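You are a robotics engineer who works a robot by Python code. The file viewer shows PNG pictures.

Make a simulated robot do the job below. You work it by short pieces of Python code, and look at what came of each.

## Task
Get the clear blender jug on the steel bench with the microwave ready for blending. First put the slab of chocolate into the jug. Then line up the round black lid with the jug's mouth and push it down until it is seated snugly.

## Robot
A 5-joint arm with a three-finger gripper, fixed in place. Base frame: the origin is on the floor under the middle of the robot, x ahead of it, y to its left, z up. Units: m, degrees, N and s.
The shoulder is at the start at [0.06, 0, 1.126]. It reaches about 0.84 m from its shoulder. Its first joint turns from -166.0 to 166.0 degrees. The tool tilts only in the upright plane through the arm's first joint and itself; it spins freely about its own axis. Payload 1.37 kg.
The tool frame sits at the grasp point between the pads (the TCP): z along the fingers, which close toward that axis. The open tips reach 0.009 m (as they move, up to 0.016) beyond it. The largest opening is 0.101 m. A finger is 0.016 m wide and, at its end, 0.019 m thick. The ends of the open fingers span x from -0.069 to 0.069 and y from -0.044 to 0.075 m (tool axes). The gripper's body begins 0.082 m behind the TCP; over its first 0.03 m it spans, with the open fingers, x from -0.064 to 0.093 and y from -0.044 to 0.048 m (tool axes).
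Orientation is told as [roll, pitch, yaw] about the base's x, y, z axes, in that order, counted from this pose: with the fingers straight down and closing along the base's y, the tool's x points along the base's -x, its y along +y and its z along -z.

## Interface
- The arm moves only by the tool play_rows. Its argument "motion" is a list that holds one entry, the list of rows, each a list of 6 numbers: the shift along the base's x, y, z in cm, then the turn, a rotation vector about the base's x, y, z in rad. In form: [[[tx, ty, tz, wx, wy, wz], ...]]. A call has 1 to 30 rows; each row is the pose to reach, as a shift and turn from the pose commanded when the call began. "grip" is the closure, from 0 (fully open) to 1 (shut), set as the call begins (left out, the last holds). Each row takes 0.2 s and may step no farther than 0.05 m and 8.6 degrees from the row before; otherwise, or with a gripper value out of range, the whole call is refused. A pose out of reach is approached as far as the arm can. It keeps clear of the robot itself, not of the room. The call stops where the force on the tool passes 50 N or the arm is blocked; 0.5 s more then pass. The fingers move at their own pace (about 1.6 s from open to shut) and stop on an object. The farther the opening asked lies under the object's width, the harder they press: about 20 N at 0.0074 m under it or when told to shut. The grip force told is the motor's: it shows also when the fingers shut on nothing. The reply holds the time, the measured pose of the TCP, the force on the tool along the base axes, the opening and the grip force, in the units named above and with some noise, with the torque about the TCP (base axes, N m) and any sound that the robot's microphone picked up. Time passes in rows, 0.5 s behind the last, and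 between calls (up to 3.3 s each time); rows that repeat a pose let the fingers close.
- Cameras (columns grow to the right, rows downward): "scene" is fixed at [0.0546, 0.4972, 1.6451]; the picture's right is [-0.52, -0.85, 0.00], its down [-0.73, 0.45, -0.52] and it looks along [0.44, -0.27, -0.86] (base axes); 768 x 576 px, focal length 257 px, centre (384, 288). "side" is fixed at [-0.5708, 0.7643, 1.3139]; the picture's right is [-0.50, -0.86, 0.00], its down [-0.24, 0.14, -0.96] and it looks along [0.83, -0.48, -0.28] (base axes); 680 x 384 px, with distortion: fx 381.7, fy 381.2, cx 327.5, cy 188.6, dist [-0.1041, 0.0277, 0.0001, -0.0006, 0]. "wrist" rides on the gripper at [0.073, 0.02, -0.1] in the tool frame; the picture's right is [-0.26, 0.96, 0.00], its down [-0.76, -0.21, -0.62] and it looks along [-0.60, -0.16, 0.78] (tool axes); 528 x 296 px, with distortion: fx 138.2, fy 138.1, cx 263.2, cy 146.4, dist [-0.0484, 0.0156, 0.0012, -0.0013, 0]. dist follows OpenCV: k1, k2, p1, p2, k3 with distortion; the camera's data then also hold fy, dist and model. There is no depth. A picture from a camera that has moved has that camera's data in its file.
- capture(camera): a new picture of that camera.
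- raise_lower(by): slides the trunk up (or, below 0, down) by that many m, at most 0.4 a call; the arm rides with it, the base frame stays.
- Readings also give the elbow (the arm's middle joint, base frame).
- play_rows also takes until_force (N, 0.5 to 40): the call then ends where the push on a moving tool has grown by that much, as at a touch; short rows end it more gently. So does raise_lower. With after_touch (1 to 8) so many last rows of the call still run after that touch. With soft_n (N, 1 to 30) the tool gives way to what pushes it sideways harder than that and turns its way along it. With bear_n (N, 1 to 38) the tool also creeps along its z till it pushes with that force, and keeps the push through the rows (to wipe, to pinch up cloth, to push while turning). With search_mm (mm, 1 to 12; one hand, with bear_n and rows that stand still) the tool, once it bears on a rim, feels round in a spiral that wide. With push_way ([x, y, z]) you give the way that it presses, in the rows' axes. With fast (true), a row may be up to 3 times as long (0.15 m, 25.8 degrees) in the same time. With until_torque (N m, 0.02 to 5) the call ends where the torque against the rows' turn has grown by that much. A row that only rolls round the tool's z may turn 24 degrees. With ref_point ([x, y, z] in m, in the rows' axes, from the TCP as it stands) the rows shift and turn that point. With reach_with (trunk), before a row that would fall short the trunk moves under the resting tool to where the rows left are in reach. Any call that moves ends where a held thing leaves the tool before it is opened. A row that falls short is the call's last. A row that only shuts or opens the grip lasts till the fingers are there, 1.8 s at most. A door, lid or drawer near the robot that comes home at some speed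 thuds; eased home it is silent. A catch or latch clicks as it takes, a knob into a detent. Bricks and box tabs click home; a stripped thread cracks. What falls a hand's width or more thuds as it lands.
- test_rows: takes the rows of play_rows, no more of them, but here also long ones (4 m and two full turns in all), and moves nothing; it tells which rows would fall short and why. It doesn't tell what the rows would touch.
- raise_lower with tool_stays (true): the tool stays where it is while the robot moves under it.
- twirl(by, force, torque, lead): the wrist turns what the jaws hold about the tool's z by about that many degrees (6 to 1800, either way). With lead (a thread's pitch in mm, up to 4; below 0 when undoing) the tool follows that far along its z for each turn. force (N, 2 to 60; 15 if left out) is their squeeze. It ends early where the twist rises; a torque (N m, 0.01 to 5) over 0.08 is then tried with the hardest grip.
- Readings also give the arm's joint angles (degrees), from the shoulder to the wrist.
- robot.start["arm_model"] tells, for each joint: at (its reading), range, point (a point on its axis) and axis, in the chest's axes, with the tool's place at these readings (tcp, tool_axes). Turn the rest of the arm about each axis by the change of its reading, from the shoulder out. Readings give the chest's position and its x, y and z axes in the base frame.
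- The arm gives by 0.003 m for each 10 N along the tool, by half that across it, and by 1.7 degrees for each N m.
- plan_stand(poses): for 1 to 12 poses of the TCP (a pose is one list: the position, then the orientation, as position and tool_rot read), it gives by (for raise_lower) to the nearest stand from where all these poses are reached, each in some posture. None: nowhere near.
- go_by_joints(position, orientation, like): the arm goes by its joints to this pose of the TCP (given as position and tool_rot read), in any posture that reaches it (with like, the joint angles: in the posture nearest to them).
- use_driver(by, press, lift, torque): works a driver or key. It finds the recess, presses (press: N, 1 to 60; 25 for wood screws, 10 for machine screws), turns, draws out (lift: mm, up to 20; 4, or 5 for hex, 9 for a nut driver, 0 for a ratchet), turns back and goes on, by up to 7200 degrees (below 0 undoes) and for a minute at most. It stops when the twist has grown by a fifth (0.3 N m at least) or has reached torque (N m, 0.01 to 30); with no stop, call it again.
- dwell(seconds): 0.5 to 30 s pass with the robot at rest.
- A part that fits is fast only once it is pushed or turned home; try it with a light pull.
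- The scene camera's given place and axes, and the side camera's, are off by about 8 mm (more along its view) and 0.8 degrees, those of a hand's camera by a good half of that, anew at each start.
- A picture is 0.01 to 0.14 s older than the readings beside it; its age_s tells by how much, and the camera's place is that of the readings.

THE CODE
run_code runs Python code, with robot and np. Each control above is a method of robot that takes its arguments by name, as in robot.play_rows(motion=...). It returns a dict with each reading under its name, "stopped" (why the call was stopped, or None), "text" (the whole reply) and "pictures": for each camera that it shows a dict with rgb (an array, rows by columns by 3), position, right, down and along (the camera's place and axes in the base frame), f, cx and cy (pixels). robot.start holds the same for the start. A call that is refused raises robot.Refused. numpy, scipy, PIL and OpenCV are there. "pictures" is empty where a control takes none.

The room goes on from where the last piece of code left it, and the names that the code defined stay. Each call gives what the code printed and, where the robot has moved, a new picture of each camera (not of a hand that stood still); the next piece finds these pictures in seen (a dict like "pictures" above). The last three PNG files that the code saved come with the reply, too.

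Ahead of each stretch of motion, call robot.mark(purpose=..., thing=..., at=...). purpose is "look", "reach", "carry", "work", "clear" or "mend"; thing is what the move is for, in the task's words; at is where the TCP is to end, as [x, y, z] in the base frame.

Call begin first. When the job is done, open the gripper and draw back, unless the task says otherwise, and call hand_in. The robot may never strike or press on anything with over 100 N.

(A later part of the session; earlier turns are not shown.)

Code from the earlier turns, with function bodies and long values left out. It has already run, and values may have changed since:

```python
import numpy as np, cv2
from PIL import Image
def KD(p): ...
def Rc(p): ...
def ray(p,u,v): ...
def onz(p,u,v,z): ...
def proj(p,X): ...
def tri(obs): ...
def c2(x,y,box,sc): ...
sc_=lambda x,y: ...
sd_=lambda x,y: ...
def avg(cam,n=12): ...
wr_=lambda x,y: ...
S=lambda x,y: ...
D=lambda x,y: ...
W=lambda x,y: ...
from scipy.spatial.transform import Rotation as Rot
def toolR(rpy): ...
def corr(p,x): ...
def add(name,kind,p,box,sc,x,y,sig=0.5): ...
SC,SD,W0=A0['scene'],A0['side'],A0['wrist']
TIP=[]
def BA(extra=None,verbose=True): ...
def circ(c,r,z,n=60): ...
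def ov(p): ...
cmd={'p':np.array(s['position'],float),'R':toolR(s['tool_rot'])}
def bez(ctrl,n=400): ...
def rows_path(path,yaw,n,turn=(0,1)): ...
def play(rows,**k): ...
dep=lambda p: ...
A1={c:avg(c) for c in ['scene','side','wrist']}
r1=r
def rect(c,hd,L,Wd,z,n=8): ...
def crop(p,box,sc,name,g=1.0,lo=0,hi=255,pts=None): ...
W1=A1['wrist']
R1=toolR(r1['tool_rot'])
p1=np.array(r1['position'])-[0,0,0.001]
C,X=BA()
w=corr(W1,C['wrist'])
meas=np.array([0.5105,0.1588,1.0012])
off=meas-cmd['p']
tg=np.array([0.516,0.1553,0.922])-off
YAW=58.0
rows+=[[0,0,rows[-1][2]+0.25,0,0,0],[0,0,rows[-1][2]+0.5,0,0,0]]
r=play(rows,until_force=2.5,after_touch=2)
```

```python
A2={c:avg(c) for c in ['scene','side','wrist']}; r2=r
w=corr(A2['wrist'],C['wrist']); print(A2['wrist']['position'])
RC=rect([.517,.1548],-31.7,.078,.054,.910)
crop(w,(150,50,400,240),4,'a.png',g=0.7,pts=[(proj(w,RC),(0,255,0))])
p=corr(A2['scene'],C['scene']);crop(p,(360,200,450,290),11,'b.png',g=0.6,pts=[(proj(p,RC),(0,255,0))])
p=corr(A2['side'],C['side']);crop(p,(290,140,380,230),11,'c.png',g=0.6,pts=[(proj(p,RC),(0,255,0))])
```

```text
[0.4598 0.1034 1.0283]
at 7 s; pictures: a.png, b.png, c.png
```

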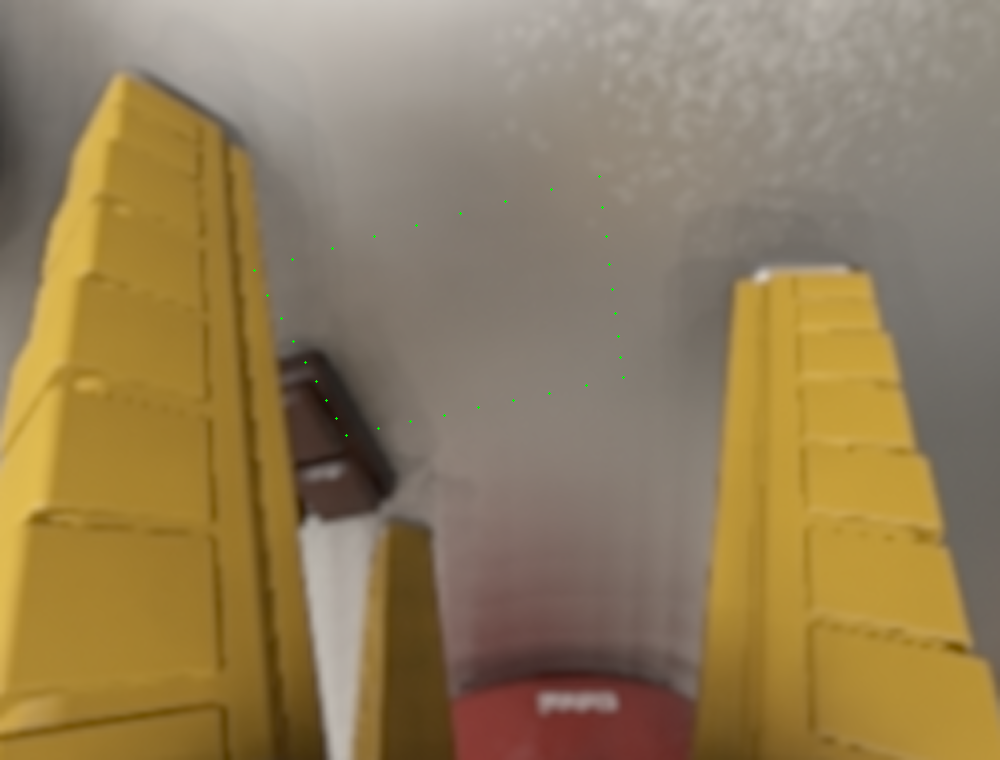

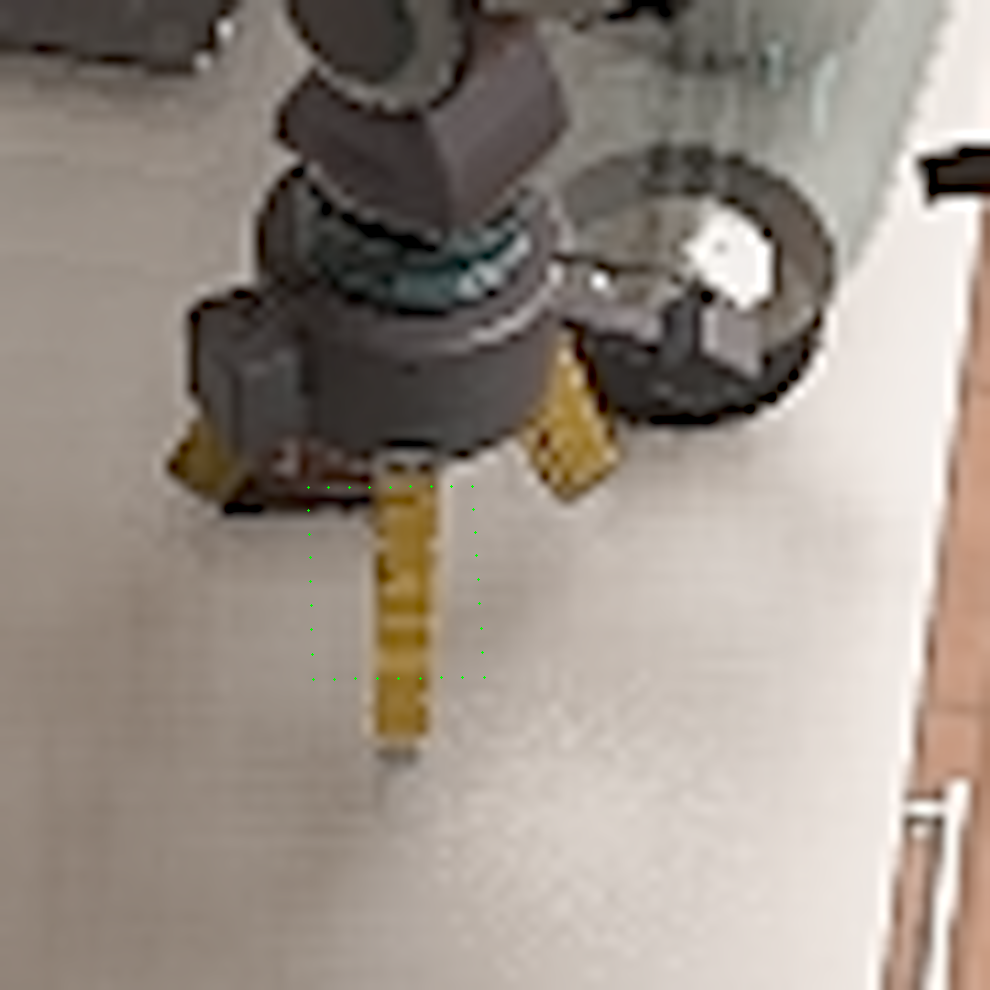

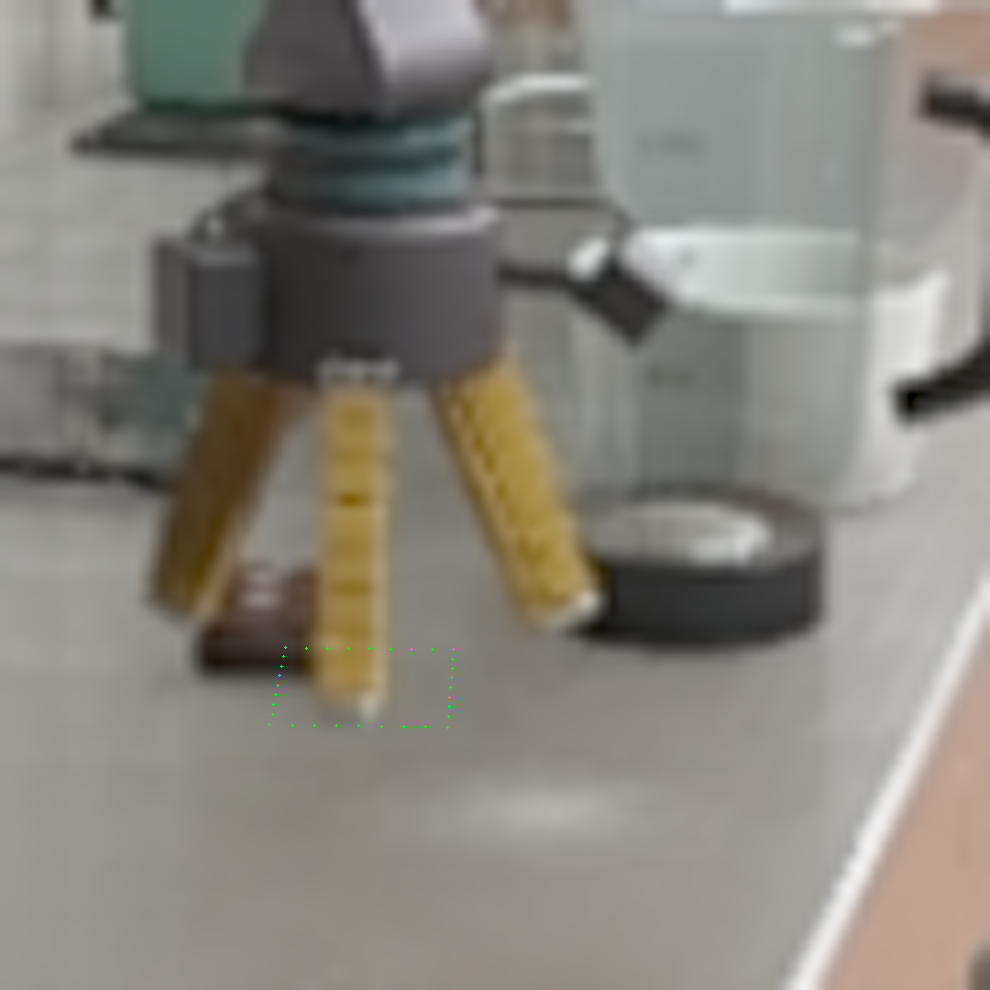

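```python
W2=A2['wrist']
add('c2nl','wrist',W2,(150,50),4,396,490,0.8);add('c2nl','scene',A2['scene'],(360,200),11,222,515,.7);add('c2nl','side',A2['side'],(290,140),11,197,673,.5)
add('disp','wrist',W2,(0,0),1,88,208.5,1.0)
R2=toolR(r2['tool_rot']);p2=np.array(r2['position'])-[0,0,0.001]
for x,y,ang in [(352,712,90),(175,605,210),(570,615,-30)]:
    TIP.append(('side',A2['side'],*c2(x,y,(290,140),11),p2,R2,ang))
TIP.append(('scene',A2['scene'],*c2(398,752,(360,200),11),p2,R2,90))
C,X=BA()
w=corr(W2,C['wrist'])
zb=X['c2nl'][2]
a=onz(w,*c2(396,490,(150,50),4),zb); b=onz(w,*c2(322,348,(150,50),4),zb); print(a,b,np.linalg.norm(a-b),np.degrees(np.arctan2(*(a-b)[1::-1])))
crop(w,(205,120,275,195),13,'a.png',g=0.7)
crop(A2['wrist'],(0,0,528,296),2,'b.png',g=0.8)
```

```text
scene [ 3.2138  4.7447 12.8073] [ 0.5844 -0.3106 -0.7461]
side [-0.5865 -1.213   0.6215] [-0.0762  0.0893  0.28  ]
wrist [ 0.4565 -1.602   5.5373] [0.6896 0.2573 0.0396]
[0.0706 0.0036] cost 23.255348475278815
btn [0.8567 0.0012 0.9214] [5.3115 2.7871 3.708 ] [[-0.0, -0.0], [0.4, 0.3], [0.1, 0.1], [0.3, 0.7]]
c2nl [0.5756 0.1837 0.9056] [2.5785 1.6049 2.863 ] [[0.1, -0.8], [-0.3, -0.4], [-0.3, -0.6]]
choc [0.5164 0.1533 0.9107] [2.2005 1.5144 2.8735] [[-0.0, -0.3], [0.4, 0.4], [0.2, 0.6], [0.8, -0.1]]
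cnr [0.4691 0.1517 0.9033] [1.7829 1.3794 2.7268] [[-0.1, -0.1], [0.0, 0.0], [-0.0, 0.2], [-0.1, -0.2]]
disp [0.8156 0.0399 0.9193] [4.2722 2.2484 3.1703] [[0.1, -0.1], [-0.2, 0.2], [-0.0, -0.1], [0.2, -0.2], [-0.3, 0.2]]
hb [ 0.5175 -0.0484  0.9782] [3.2064 2.7836 3.3059] [[0.1, 0.1], [-0.3, -0.2], [-1.2, -0.2]]
ht [ 0.5156 -0.0534  1.0798] [2.8107 2.3931 2.9321] [[-0.1, -0.2], [0.0, 0.0], [-0.2, -0.6]]
jb [0.5682 0.0028 0.9302] [3.39   2.5161 3.3367] [[0.0, 0.2], [-0.0, -0.1], [-0.1, 0.4]]
knob [0.021  0.564  0.9367] [2.5296 2.1429 3.1667] [[0.1, -0.0], [-0.1, -0.0]]
mwb [0.3671 0.3802 0.9154] [2.855  2.6806 3.4419] [[-0.4, -0.4], [-0.5, -0.4]]
mwt [0.3695 0.3781 1.1831] [2.888  1.9567 2.6046] [[-0.3, 0.0], [0.4, 0.0]]
red [0.6796 0.384  1.0499] [3.3613 2.1167 3.4795] [[0.0, 0.0], [0.0, 0.0]]
tub [ 0.6944 -0.1142  0.9832] [4.239 3.089 3.642] [[0.1, 0.6], [-0.2, -0.3], [-0.2, 0.3]]
tips [ 0.4653  0.7263 -0.0744 -0.2561 -0.4087 -0.1489  0.2235 -0.6581  0.097
  0.1295  0.2544  0.3337 -0.2375  0.5965 -0.0071  0.2352  0.3069  0.3592
  0.4866  0.1791 -0.5972 -0.1196  0.6219 -1.1877]
[0.577  0.1846 0.9056] [0.546  0.1352 0.9056] 0.05829051327474398 57.90608853376447
at 7 s; pictures: a.png, b.png
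```

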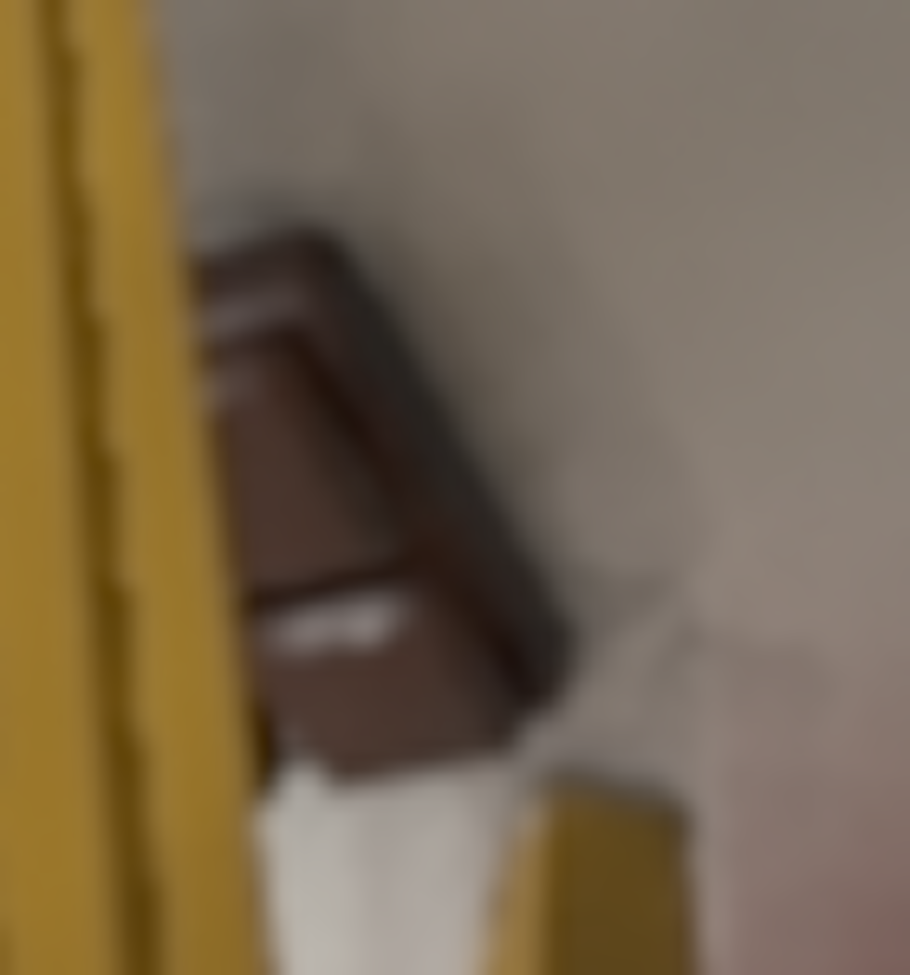

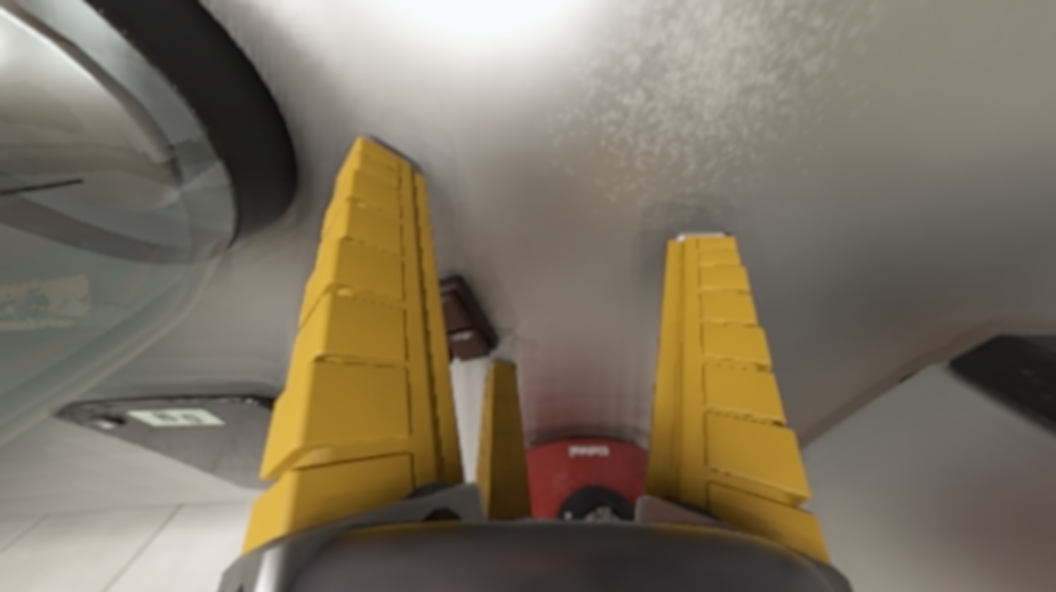

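```python
J=np.array([0.568,0.003])
def hand_pts(rtip=0.075):
    pts=[]
    for a in np.radians([90,210,330]):
        u=np.array([np.cos(a),np.sin(a),0]);v=np.array([-u[1],u[0],0])
        for t in np.linspace(0,1,8):
            for sgn in (-1,1): pts.append(u*(rtip*(1-t)+0.048*t)+v*sgn*.008+[0,0,0.006-0.088*t])
    for a in np.linspace(0,2*np.pi,24):
        for z in (-.082,-.11,-.14,-.2,-.25): pts.append([.05*np.cos(a),.05*np.sin(a),z])
    for x in (.06,.097):
        for y in (0,.042):
            for z in (-.085,-.13): pts.append([x,y,z])
    for y in (-.02,.02):
        for z in (-.085,-.13): pts.append([-.066,y,z])
    return np.array(pts)
def jug_clear(rows,rtip=0.075):
    H=hand_pts(rtip);out=[]
    for r_ in rows:
        Q=cmd['p']+np.array(r_[:3])/100+H@(Rot.from_rotvec(r_[3:]).as_matrix()@cmd['R']).T
        rad=np.interp(Q[:,2],[.9,.932,.97,1.11],[.051,.051,.061,.069])
        d=np.linalg.norm(Q[:,:2]-J,axis=1)-rad; dz=np.maximum(Q[:,2]-1.11,0)
        out.append(round(float(np.min(np.hypot(np.maximum(d,0),dz))),3))
    return out
cmd['p']=np.array([0.5155,0.1538,0.9285]); cmd['R']=toolR([0,0,58.0])
YAW=-2.0
tg=np.array([0.594,0.140,0.965])
rows=rows_path(bez([cmd['p'],[0.5155,0.156,0.975],[0.55,0.152,0.975],tg]),YAW,11,(0.05,0.9))
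print(jug_clear(rows),np.degrees(np.max(np.abs(np.diff(np.array([[0]*6]+rows)[:,5])))))
print(np.round(rows,2))
print(robot.test_rows(motion=[rows])['text'])
```

```text
[0.038, 0.04, 0.04, 0.039, 0.035, 0.03, 0.026, 0.024, 0.022, 0.021, 0.021] 8.803641667034968
[[ 0.01  0.02  0.43  0.    0.   -0.  ]
 [ 0.09  0.05  1.18  0.    0.   -0.07]
 [ 0.35  0.06  2.15  0.    0.   -0.19]
 [ 0.98  0.01  3.16  0.    0.   -0.33]
 [ 2.05 -0.12  3.86  0.    0.   -0.48]
 [ 3.33 -0.34  4.15  0.    0.   -0.63]
 [ 4.6  -0.59  4.17  0.    0.   -0.78]
 [ 5.76 -0.85  4.05  0.    0.   -0.92]
 [ 6.73 -1.08  3.89  0.    0.   -1.03]
 [ 7.44 -1.27  3.74  0.    0.   -1.05]
 [ 7.85 -1.38  3.65  0.    0.   -1.05]]
every row is in reach
at 7 s; pictures: scene, wrist, side
```

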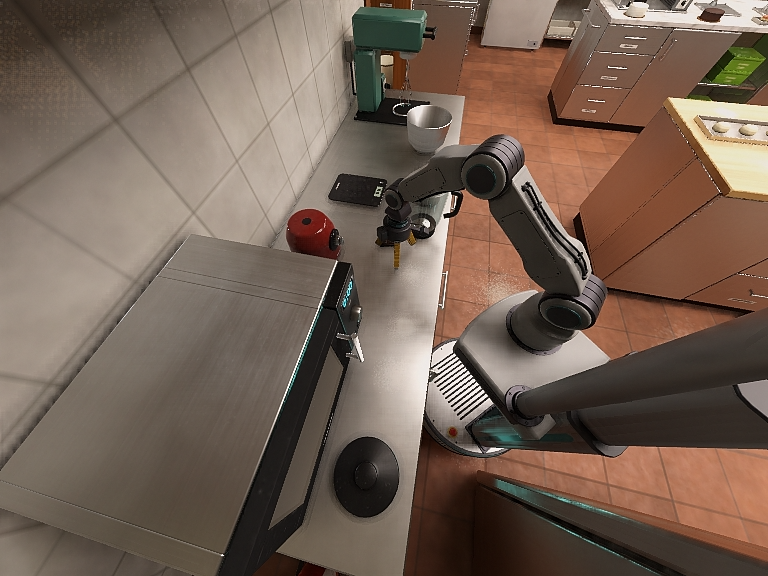

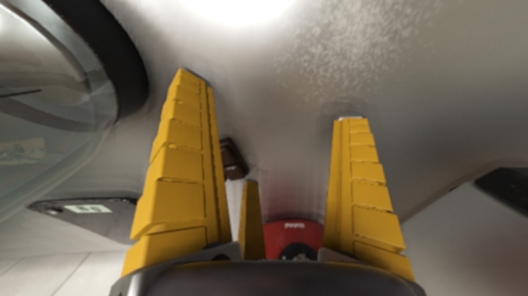

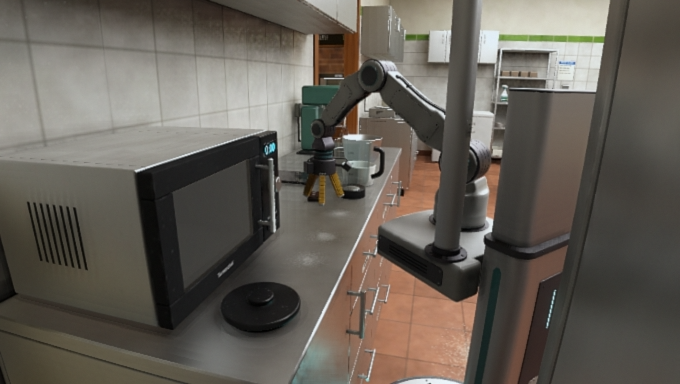

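```python
tg=np.array([0.594,0.140,0.955])
rows=rows_path(bez([cmd['p'],[0.5155,0.156,0.968],[0.55,0.152,0.968],tg]),YAW,12,(0.05,0.9))
print(jug_clear(rows))
robot.mark(purpose='mend',thing='slab of chocolate',at=[0.594,0.140,0.955])
r=play(rows)
A3={c:avg(c) for c in ['scene','side','wrist']}; r3=r; W3=A3['wrist']
w=corr(W3,C['wrist']); print(W3['position'])
RC=rect([.594,.139],-32,.078,.055,.912)
crop(w,(190,50,350,200),6,'a.png',g=0.7,pts=[(proj(w,RC),(0,255,0))])
p=corr(A3['side'],C['side']);crop(p,(280,130,380,220),10,'c.png',g=0.6,pts=[(proj(p,RC),(0,255,0))])
```

```text
[0.038, 0.039, 0.04, 0.039, 0.036, 0.032, 0.028, 0.025, 0.024, 0.023, 0.022, 0.021]
clock: 10.0
position: [0.5929, 0.1406, 0.9554]
tool_rot: [-0.1, 0.1, -1.9]
ft_force: [0.2, -0.3, -0.5]
wrist_torque: [-0.01, 0.0, 0.01]
opening: 0.0984
grasp_force: 0.0
joint angles: [-14.6, 56.7, 0.0, 60.7, 0.0, 62.6, 16.6]
elbow: [0.3517, 0.0748, 1.2841]
joints allow a turn about the tool's z of: [150.0, -180.0]
trunk travel left (down, up): [-0.525, 0.065]
chest position: [-0.0003, 0.0013, 1.1265]
chest axes: [[1.0, 0.0, -0.0004], [0.0, 1.0, -0.0011], [0.0004, 0.0011, 1.0]]
[0.5217 0.1625 1.0555]
at 10 s; pictures: scene, wrist, side, a.png, c.png
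```

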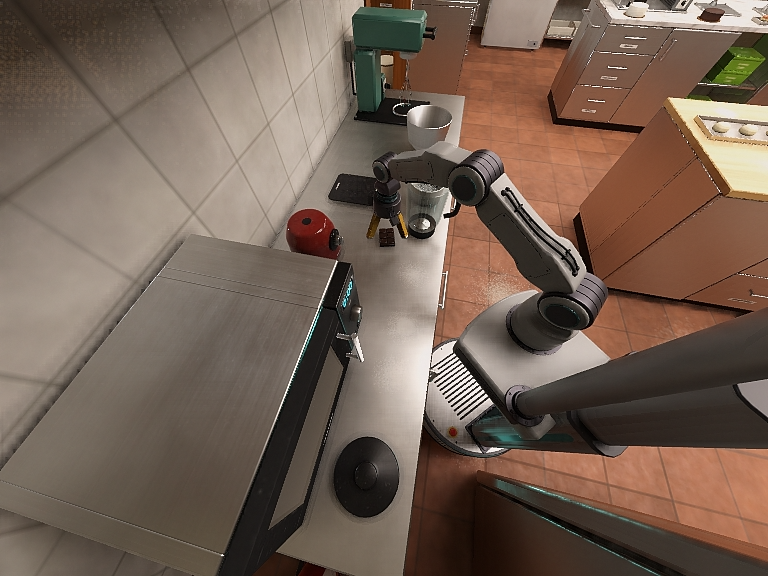

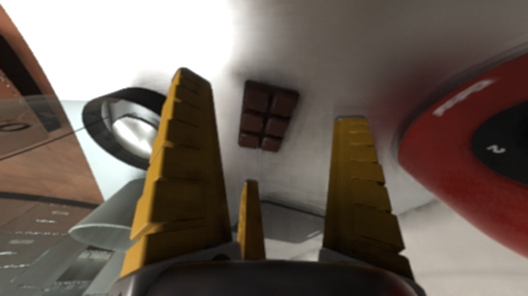

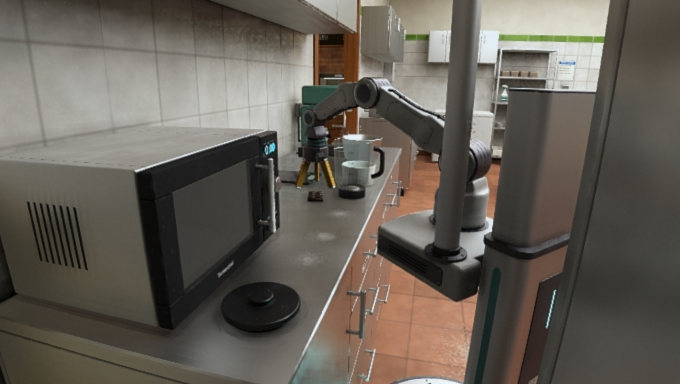

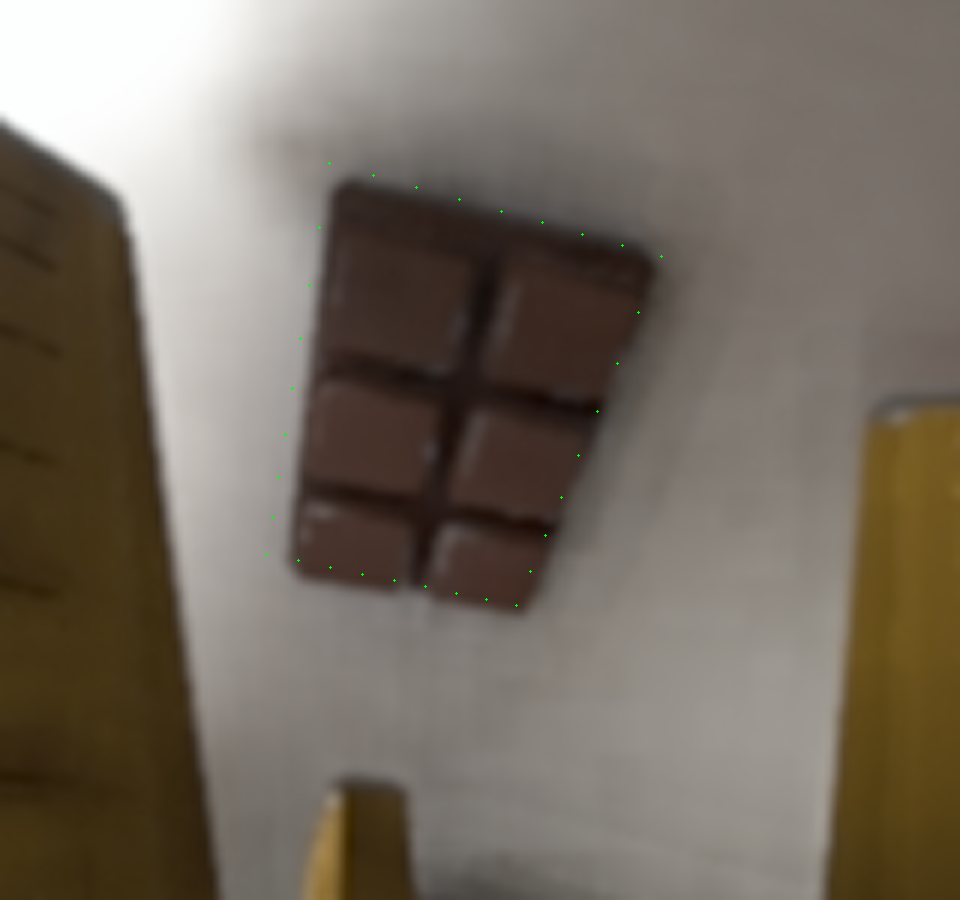

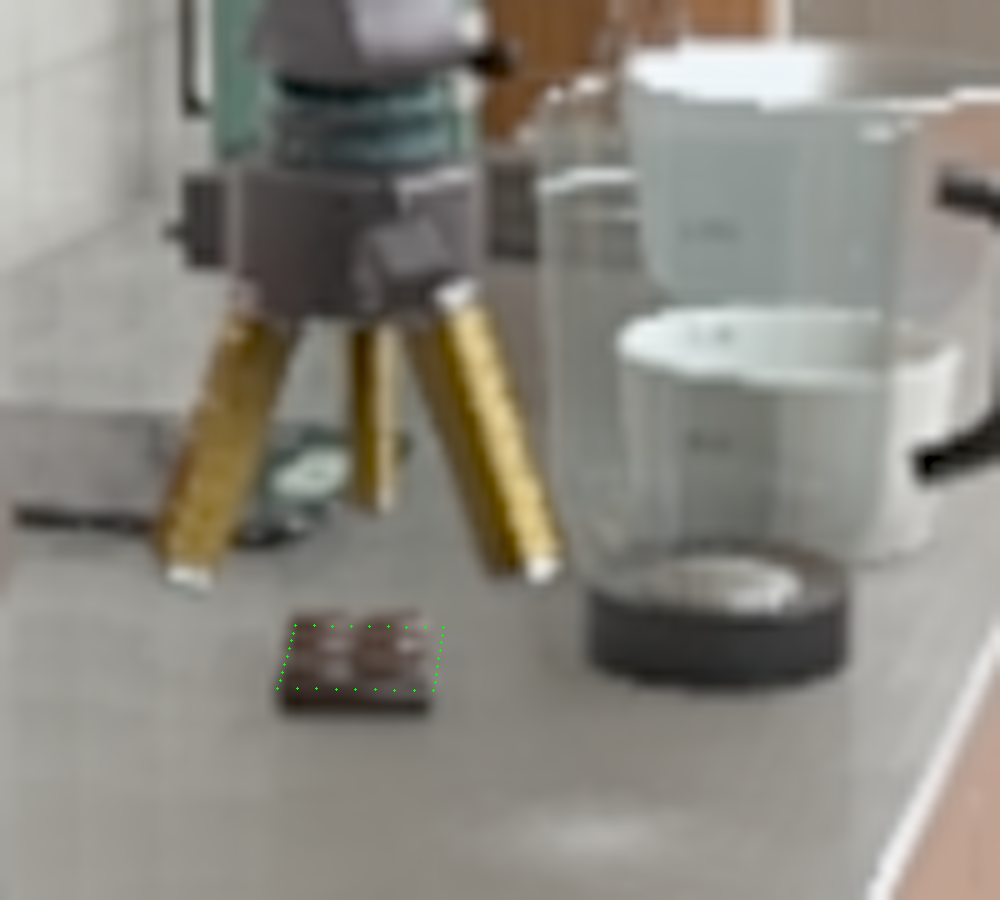

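```python
add('c2nl','wrist',W3,(190,50),6,655,252,0.7);add('c2nl','side',A3['side'],(280,130),10,279,715,.5)
add('c2nr','wrist',W3,(190,50),6,338,175,0.7);add('c2nr','wrist',W2,(205,120),13,325,222,0.8);add('c2nr','side',A3['side'],(280,130),10,430,715,.5)
R3=toolR(r3['tool_rot']);p3=np.array(W3['position'])-R3@[0.073,0.02,-0.1]
for x,y,ang in [(187,578,90),(372,508,210),(530,572,-30)]:
    TIP.append(('side',A3['side'],*c2(x,y,(280,130),10),p3,R3,ang))
C,X=BA()
w=corr(W3,C['wrist'])
for z in (0.900,0.903,0.906):
    q=np.array([onz(w,*c2(x,y,(190,50),6),zz)[:2] for x,y,zz in [(338,175,z),(655,252,z),(525,615,z+.012),(290,575,z+.012)]]);print(z,q.mean(0),np.linalg.norm(q-np.roll(q,-1,0),axis=1),[round(np.degrees(np.arctan2(*(q[j]-q[i])[::-1])),1) for i,j in [(0,3),(1,2),(0,1),(3,2)]])
print(p3)
crop(corr(A3['scene'],C['scene']),(360,205,420,260),16,'a.png',g=0.7)
```

```text
scene [ 2.9073  4.7263 12.8596] [ 0.5635 -0.3366 -0.7589]
side [-0.7205 -0.9578  0.382 ] [-0.0996  0.0843  0.2611]
wrist [-0.0248 -2.236   5.1386] [0.7818 0.2548 0.0275]
[0.0704 0.0033] cost 26.501518647814905
btn [0.8571 0.0007 0.9216] [4.7627 2.4193 3.643 ] [[-0.0, -0.1], [0.5, 0.3], [0.0, 0.1], [0.3, 0.8]]
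c2nl [0.5766 0.1831 0.9043] [1.1265 1.0559 2.5947] [[-0.2, -1.3], [-0.3, -0.3], [-0.3, -0.3], [0.1, -0.2], [-0.3, -0.6]]
c2nr [0.5495 0.135  0.9018] [0.8852 0.9272 2.6305] [[0.1, -0.1], [-0.2, 0.1], [0.2, 0.1]]
choc [0.5165 0.1529 0.9107] [1.6613 1.2261 2.8164] [[0.0, -0.3], [0.5, 0.4], [0.2, 0.6], [0.8, 0.1]]
cnr [0.4692 0.1512 0.9033] [1.1778 1.0173 2.6396] [[-0.1, 0.1], [0.0, 0.0], [0.0, 0.2], [0.1, -0.1]]
disp [0.8161 0.0393 0.9194] [3.7728 1.802  3.114 ] [[0.1, -0.2], [-0.1, 0.2], [-0.1, -0.1], [0.2, -0.1], [-0.1, 0.3]]
hb [ 0.5176 -0.0486  0.9784] [2.916  2.5827 3.2472] [[0.0, 0.2], [-0.3, -0.2], [-1.1, -0.1]]
ht [ 0.5157 -0.0536  1.08  ] [2.4922 2.1058 2.8957] [[-0.1, -0.2], [0.0, 0.0], [-0.1, -0.5]]
jb [0.5684 0.0026 0.9304] [3.0198 2.28   3.2627] [[-0.0, 0.2], [0.0, -0.1], [-0.1, 0.4]]
knob [0.0214 0.564  0.9365] [2.2794 2.0783 3.068 ] [[0.1, -0.0], [-0.1, -0.0]]
mwb [0.3673 0.3799 0.9154] [2.7098 2.5876 3.3812] [[-0.4, -0.3], [-0.4, -0.3]]
mwt [0.3696 0.3781 1.1834] [2.816  1.9008 2.6103] [[-0.3, 0.0], [0.4, 0.0]]
red [0.6796 0.3838 1.0501] [3.1199 1.9818 3.4157] [[0.0, 0.0], [0.0, 0.1]]
tub [ 0.6946 -0.1146  0.9834] [3.769  2.7004 3.5734] [[0.1, 0.5], [-0.2, -0.3], [-0.2, 0.3]]
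tips [ 0.545   0.7022 -0.1765 -0.2727 -0.403  -0.1402  0.1845 -0.6447 -0.0194
  0.1238  0.2668  0.3256 -0.1888  0.6294 -0.0549  0.2546  0.3244  0.3486
  0.5402  0.2132 -0.6375 -0.0989  0.594  -1.1778 -0.6949 -0.1929 -0.026
 -0.5926 -0.2087  0.7689]
0.9 [0.5978 0.1395] [0.0568 0.0779 0.0521 0.0783] [np.float64(-28.4), np.float64(-31.8), np.float64(59.8), np.float64(60.2)]
0.903 [0.5962 0.1399] [0.0556 0.0762 0.051  0.0765] [np.float64(-28.4), np.float64(-31.9), np.float64(59.8), np.float64(60.2)]
0.906 [0.5947 0.1404] [0.0545 0.0744 0.0499 0.0748] [np.float64(-28.4), np.float64(-31.9), np.float64(59.8), np.float64(60.2)]
[0.5938 0.1399 0.9554]
at 10 s; pictures: a.png
```

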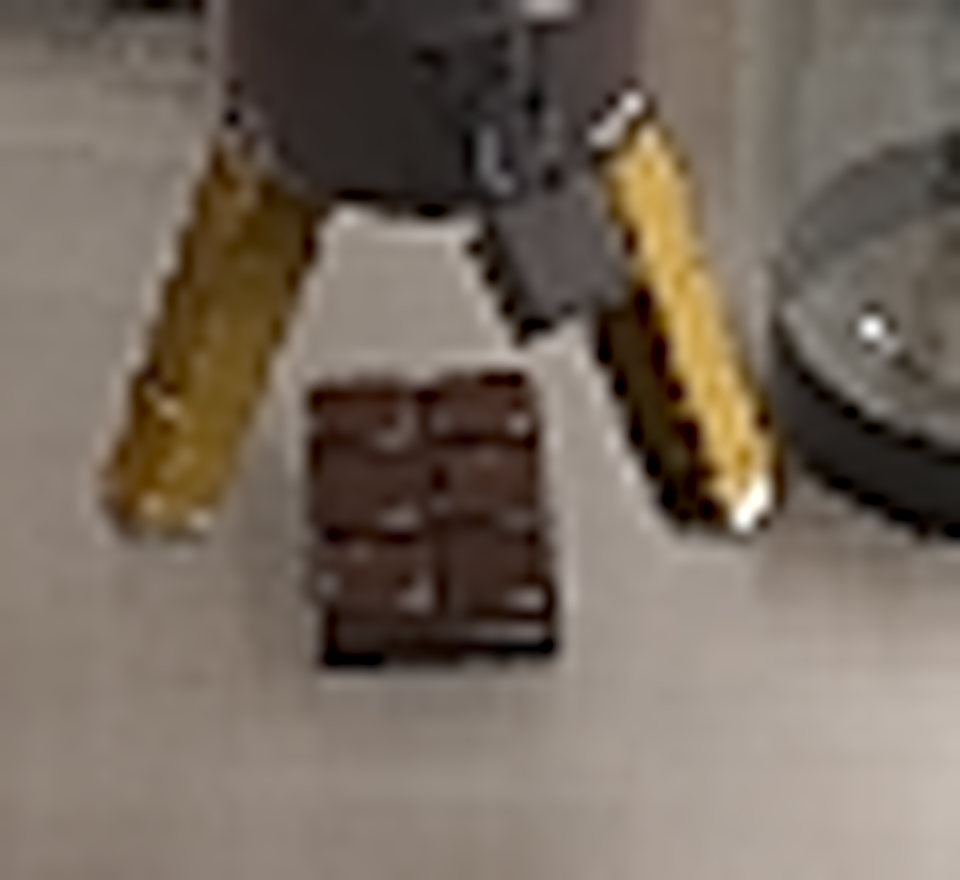

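```python
YAW=0.0
tg=np.array([0.597,0.1395,0.919])
robot.mark(purpose='reach',thing='slab of chocolate',at=[0.597,0.1395,0.916])
rows=rows_path(bez([cmd['p'],[tg[0],tg[1],0.945],tg]),YAW,7)
last=rows[-1]
rows+=[[last[0],last[1],last[2]-0.15*i,*last[3:]] for i in range(1,10)]
last=rows[-1]
rows+=[[last[0],last[1],last[2]+d,*last[3:]] for d in (0.25,0.5)]
print(jug_clear(rows))
r=play(rows,until_force=2.5,after_touch=2)
```

```text
[0.022, 0.022, 0.022, 0.023, 0.023, 0.023, 0.022, 0.022, 0.021, 0.021, 0.021, 0.021, 0.021, 0.021, 0.021, 0.021, 0.021, 0.021]
clock: 14.7
position: [0.5973, 0.1416, 0.9108]
tool_rot: [-0.1, -0.1, 0.1]
ft_force: [0.5, -0.2, -0.3]
wrist_torque: [-0.02, -0.01, -0.05]
opening: 0.0984
grasp_force: 0.0
joint angles: [-14.6, 61.2, 0.0, 61.1, 0.0, 57.7, 14.5]
elbow: [0.3653, 0.0774, 1.2574]
joints allow a turn about the tool's z of: [150.0, -180.0]
a touch in row 17; it went on from row 18
trunk travel left (down, up): [-0.525, 0.065]
chest position: [-0.0003, 0.0013, 1.1265]
chest axes: [[1.0, 0.0, -0.0005], [0.0, 1.0, -0.0011], [0.0005, 0.0011, 1.0]]
at 15 s; pictures: scene, wrist, side
```

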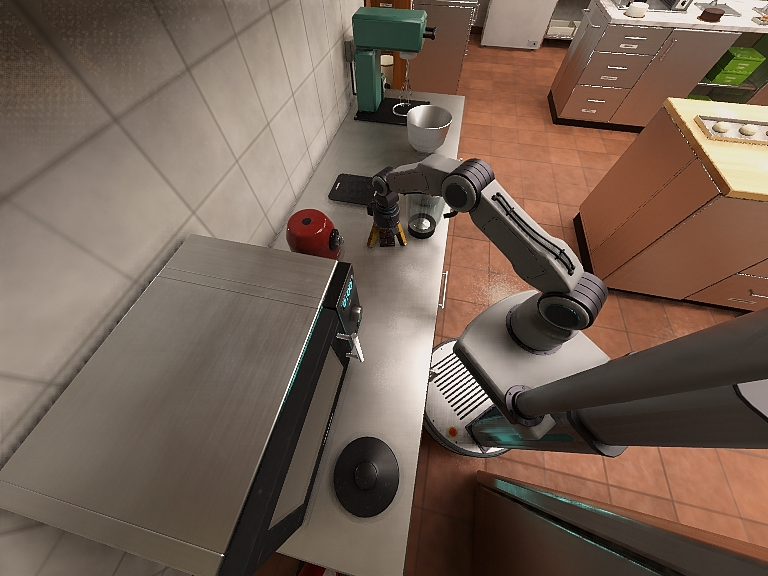

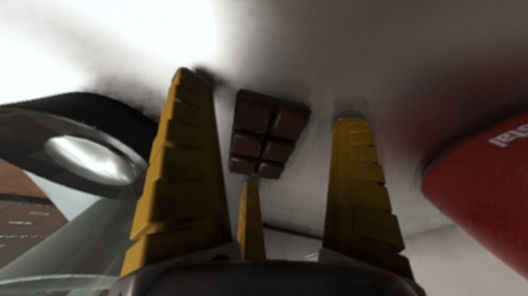

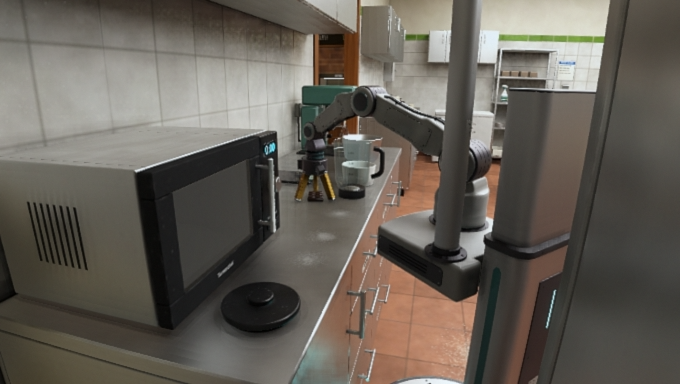

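```python
A4w=avg('wrist',6); print(A4w['position'])
cmd['p']=np.array([0.597,0.1400,A4w['position'][2]-0.1])
dz=(0.9138-cmd['p'][2])*100; print(dz)
rows=[[0,0,dz*f,0,0,0] for f in (0.5,1,1,1,1)]
r=play(rows,grip=0.42)
A4={c:avg(c,6) for c in ['scene','side','wrist']}
crop(A4['wrist'],(150,50,400,240),4,'a.png',g=0.6)
crop(A4['side'],(280,140,360,215),12,'b.png',g=0.6)
```

```text
[0.5234 0.1612 1.0106]
0.31999999999999806
clock: 15.7
position: [0.5965, 0.1425, 0.9154]
tool_rot: [-0.1, -0.1, 0.2]
ft_force: [-0.6, 2.5, 3.1]
mean force: [-0.13, 1.44, 2.27]
wrist_torque: [0.04, -0.04, 0.02]
opening: 0.063
grasp_force: 12.5
joint angles: [-14.6, 61.0, 0.0, 60.7, 0.0, 58.3, 14.5]
elbow: [0.3633, 0.0793, 1.258]
joints allow a turn about the tool's z of: [150.0, -180.0]
trunk travel left (down, up): [-0.525, 0.065]
chest position: [-0.0006, 0.0014, 1.1266]
chest axes: [[1.0, 0.0002, -0.0002], [-0.0002, 1.0, -0.0012], [0.0002, 0.0012, 1.0]]
at 16 s; pictures: scene, wrist, side, a.png, b.png
```

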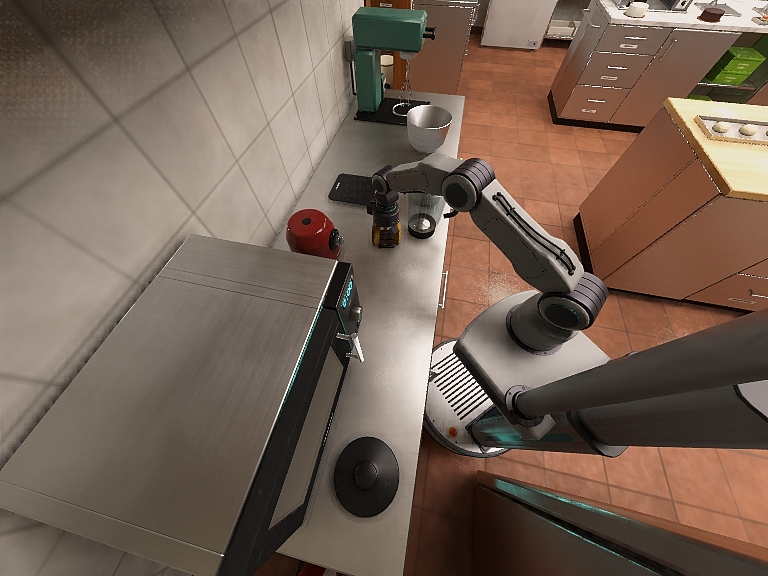

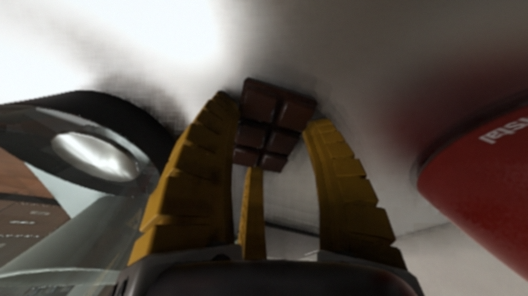

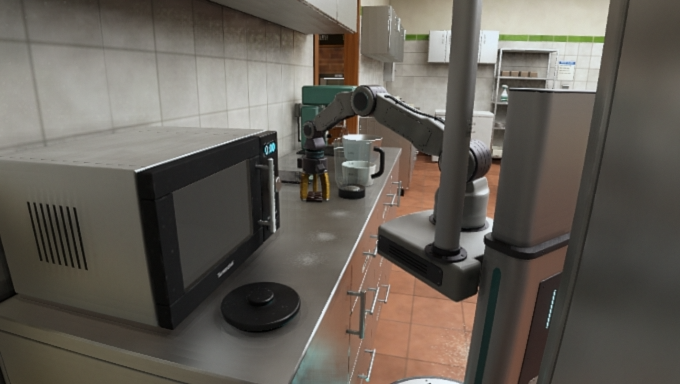

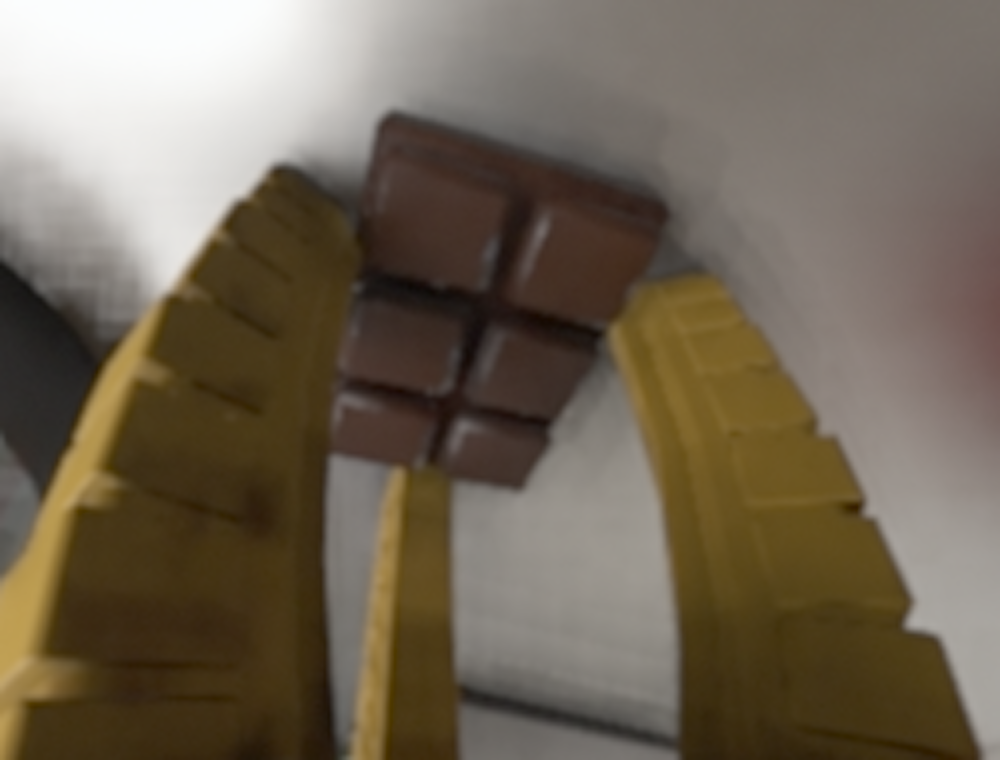

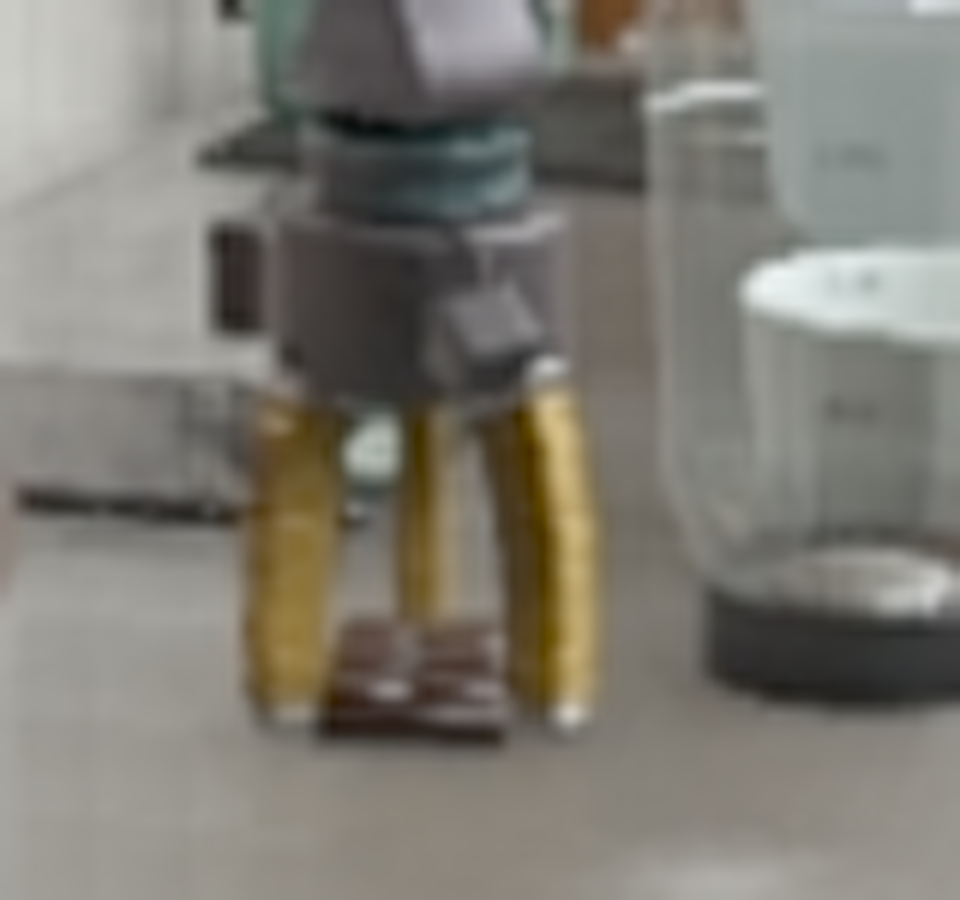

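```python
tg=np.array([0.568,0.003,1.15])
path=bez([cmd['p'],[0.597,0.143,1.05],[0.597,0.16,1.20],[0.59,0.13,1.21],[0.57,0.02,1.19],tg])
rows=rows_path(path,0.0,15)
print(jug_clear(rows,0.058)); print(np.round(rows,1)[:,:3].tolist())
t=robot.test_rows(motion=[rows])['text'];print(t)
assert min(jug_clear(rows,0.058))>0.015 and 'every row' in t
robot.mark(purpose='carry',thing='slab of chocolate',at=[0.568,0.003,1.05])
r=play(rows)
A5={c:avg(c) for c in ['scene','side','wrist']}; r5=r; W5=A5['wrist']
def ov(p): return [(proj(p,circ(J,.050,.929,90)),(255,0,0)),(proj(p,circ(J,.050,.900,90)),(255,255,0)),(proj(p,circ(J,.068,1.108,90)),(255,0,255))]
w=corr(W5,C['wrist']); print(W5['position'])
crop(w,(100,0,440,260),3,'a.png',g=0.7,pts=ov(w))
crop(w,(100,0,440,260),3,'b.png',g=0.7)
p=corr(A5['side'],C['side']);crop(p,(310,90,410,205),9,'c.png',g=0.7,pts=ov(p))
```

```text
[0.024, 0.023, 0.023, 0.024, 0.025, 0.039, 0.037, 0.034, 0.05, 0.067, 0.07, 0.064, 0.054, 0.043, 0.034]
[[-0.0, 0.0, 1.0], [-0.0, 0.1, 2.8], [-0.0, 0.2, 5.1], [-0.0, 0.3, 7.8], [-0.0, 0.4, 11.0], [-0.1, 0.4, 14.4], [-0.2, 0.3, 17.9], [-0.3, -0.2, 21.5], [-0.6, -1.5, 24.8], [-1.2, -4.1, 26.9], [-1.8, -7.1, 27.2], [-2.3, -9.8, 26.6], [-2.6, -11.8, 25.6], [-2.8, -13.1, 24.5], [-2.9, -13.7, 23.6]]
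would fall short: row 9 (row 9: the arm is stretched; short by 0.008 m and 0.0 degrees; another posture of the arm reaches the last pose; with reach_with the robot looks for a place from which the rows are in reach)
Traceback (most recent call last):
  File "code23", line 7, in <module>
    assert min(jug_clear(rows,0.058))>0.015 and 'every row' in t
           ^^^^^^^^^^^^^^^^^^^^^^^^^^^^^^^^^^^^^^^^^^^^^^^^^^^^^
AssertionError
at 16 s; pictures: scene, wrist, side
```

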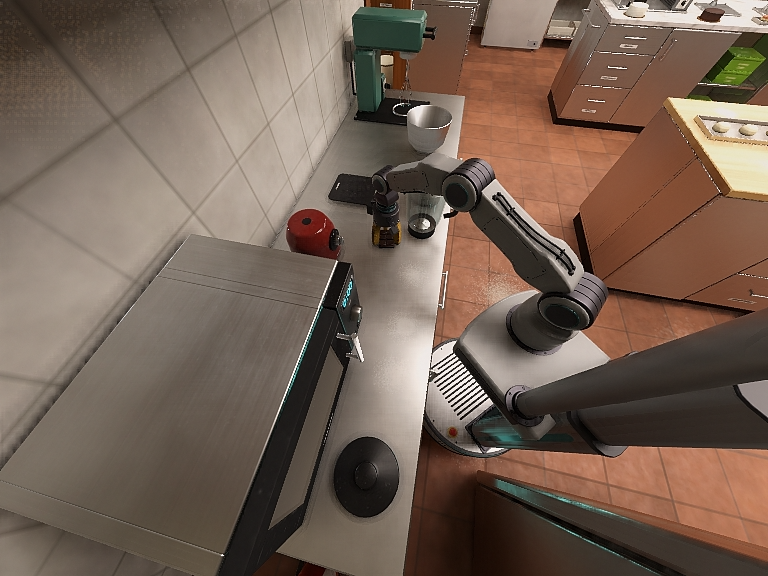

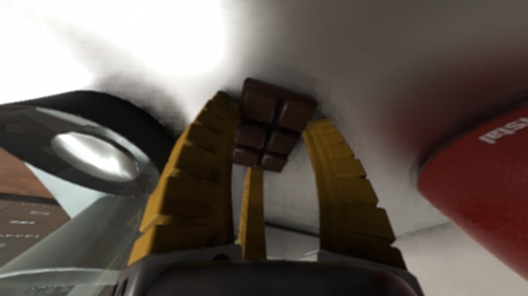

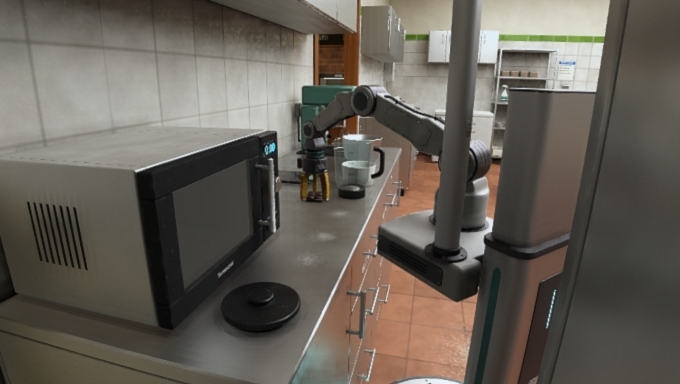

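```python
tg=np.array([0.568,0.003,1.15])
path=bez([cmd['p'],[0.597,0.143,1.03],[0.56,0.17,1.17],[0.55,0.13,1.19],[0.565,0.03,1.175],tg])
rows=rows_path(path,0.0,15)
print(jug_clear(rows,0.058)); print(np.round(rows,1)[:,:3].tolist())
t=robot.test_rows(motion=[rows])['text'];print(t)
assert min(jug_clear(rows,0.058))>0.015 and 'every row' in t
robot.mark(purpose='carry',thing='slab of chocolate',at=[0.568,0.003,1.05])
r=play(rows)
A5={c:avg(c) for c in ['scene','side','wrist']}; r5=r; W5=A5['wrist']
def ov(p): return [(proj(p,circ(J,.050,.929,90)),(255,0,0)),(proj(p,circ(J,.050,.900,90)),(255,255,0)),(proj(p,circ(J,.068,1.108,90)),(255,0,255))]
w=corr(W5,C['wrist']); print(W5['position'])
crop(w,(100,0,440,260),3,'a.png',g=0.7,pts=ov(w))
crop(w,(100,0,440,260),3,'b.png',g=0.7)
p=corr(A5['side'],C['side']);crop(p,(310,90,410,205),9,'c.png',g=0.7,pts=ov(p))
```

```text
[0.024, 0.024, 0.023, 0.025, 0.026, 0.033, 0.045, 0.041, 0.041, 0.049, 0.054, 0.052, 0.046, 0.04, 0.034]
[[-0.0, 0.0, 1.0], [-0.1, 0.1, 2.6], [-0.2, 0.2, 4.8], [-0.5, 0.4, 7.4], [-0.8, 0.6, 10.3], [-1.3, 0.6, 13.5], [-1.9, 0.5, 16.8], [-2.6, -0.0, 20.1], [-3.2, -1.4, 23.1], [-3.6, -3.9, 25.1], [-3.6, -6.7, 25.7], [-3.4, -9.4, 25.4], [-3.2, -11.4, 24.9], [-3.0, -12.9, 24.2], [-2.9, -13.7, 23.6]]
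every row is in reach
clock: 19.2
position: [0.5679, 0.0029, 1.1509]
tool_rot: [0.0, -0.1, 0.2]
ft_force: [-0.6, 0.6, -1.1]
wrist_torque: [-0.01, -0.05, -0.03]
opening: 0.0624
grasp_force: 18.7
joint angles: [-0.3, 39.6, 0.0, 53.2, 0.0, 87.2, 0.2]
elbow: [0.3026, 0.0004, 1.3637]
joints allow a turn about the tool's z of: [170.0, -170.0]
trunk travel left (down, up): [-0.525, 0.065]
chest position: [-0.0004, 0.0008, 1.1265]
chest axes: [[1.0, 0.0, -0.0003], [0.0, 1.0, -0.0007], [0.0003, 0.0007, 1.0]]
[0.4959 0.0247 1.25  ]
at 19 s; pictures: scene, wrist, side, a.png, b.png, c.png
```

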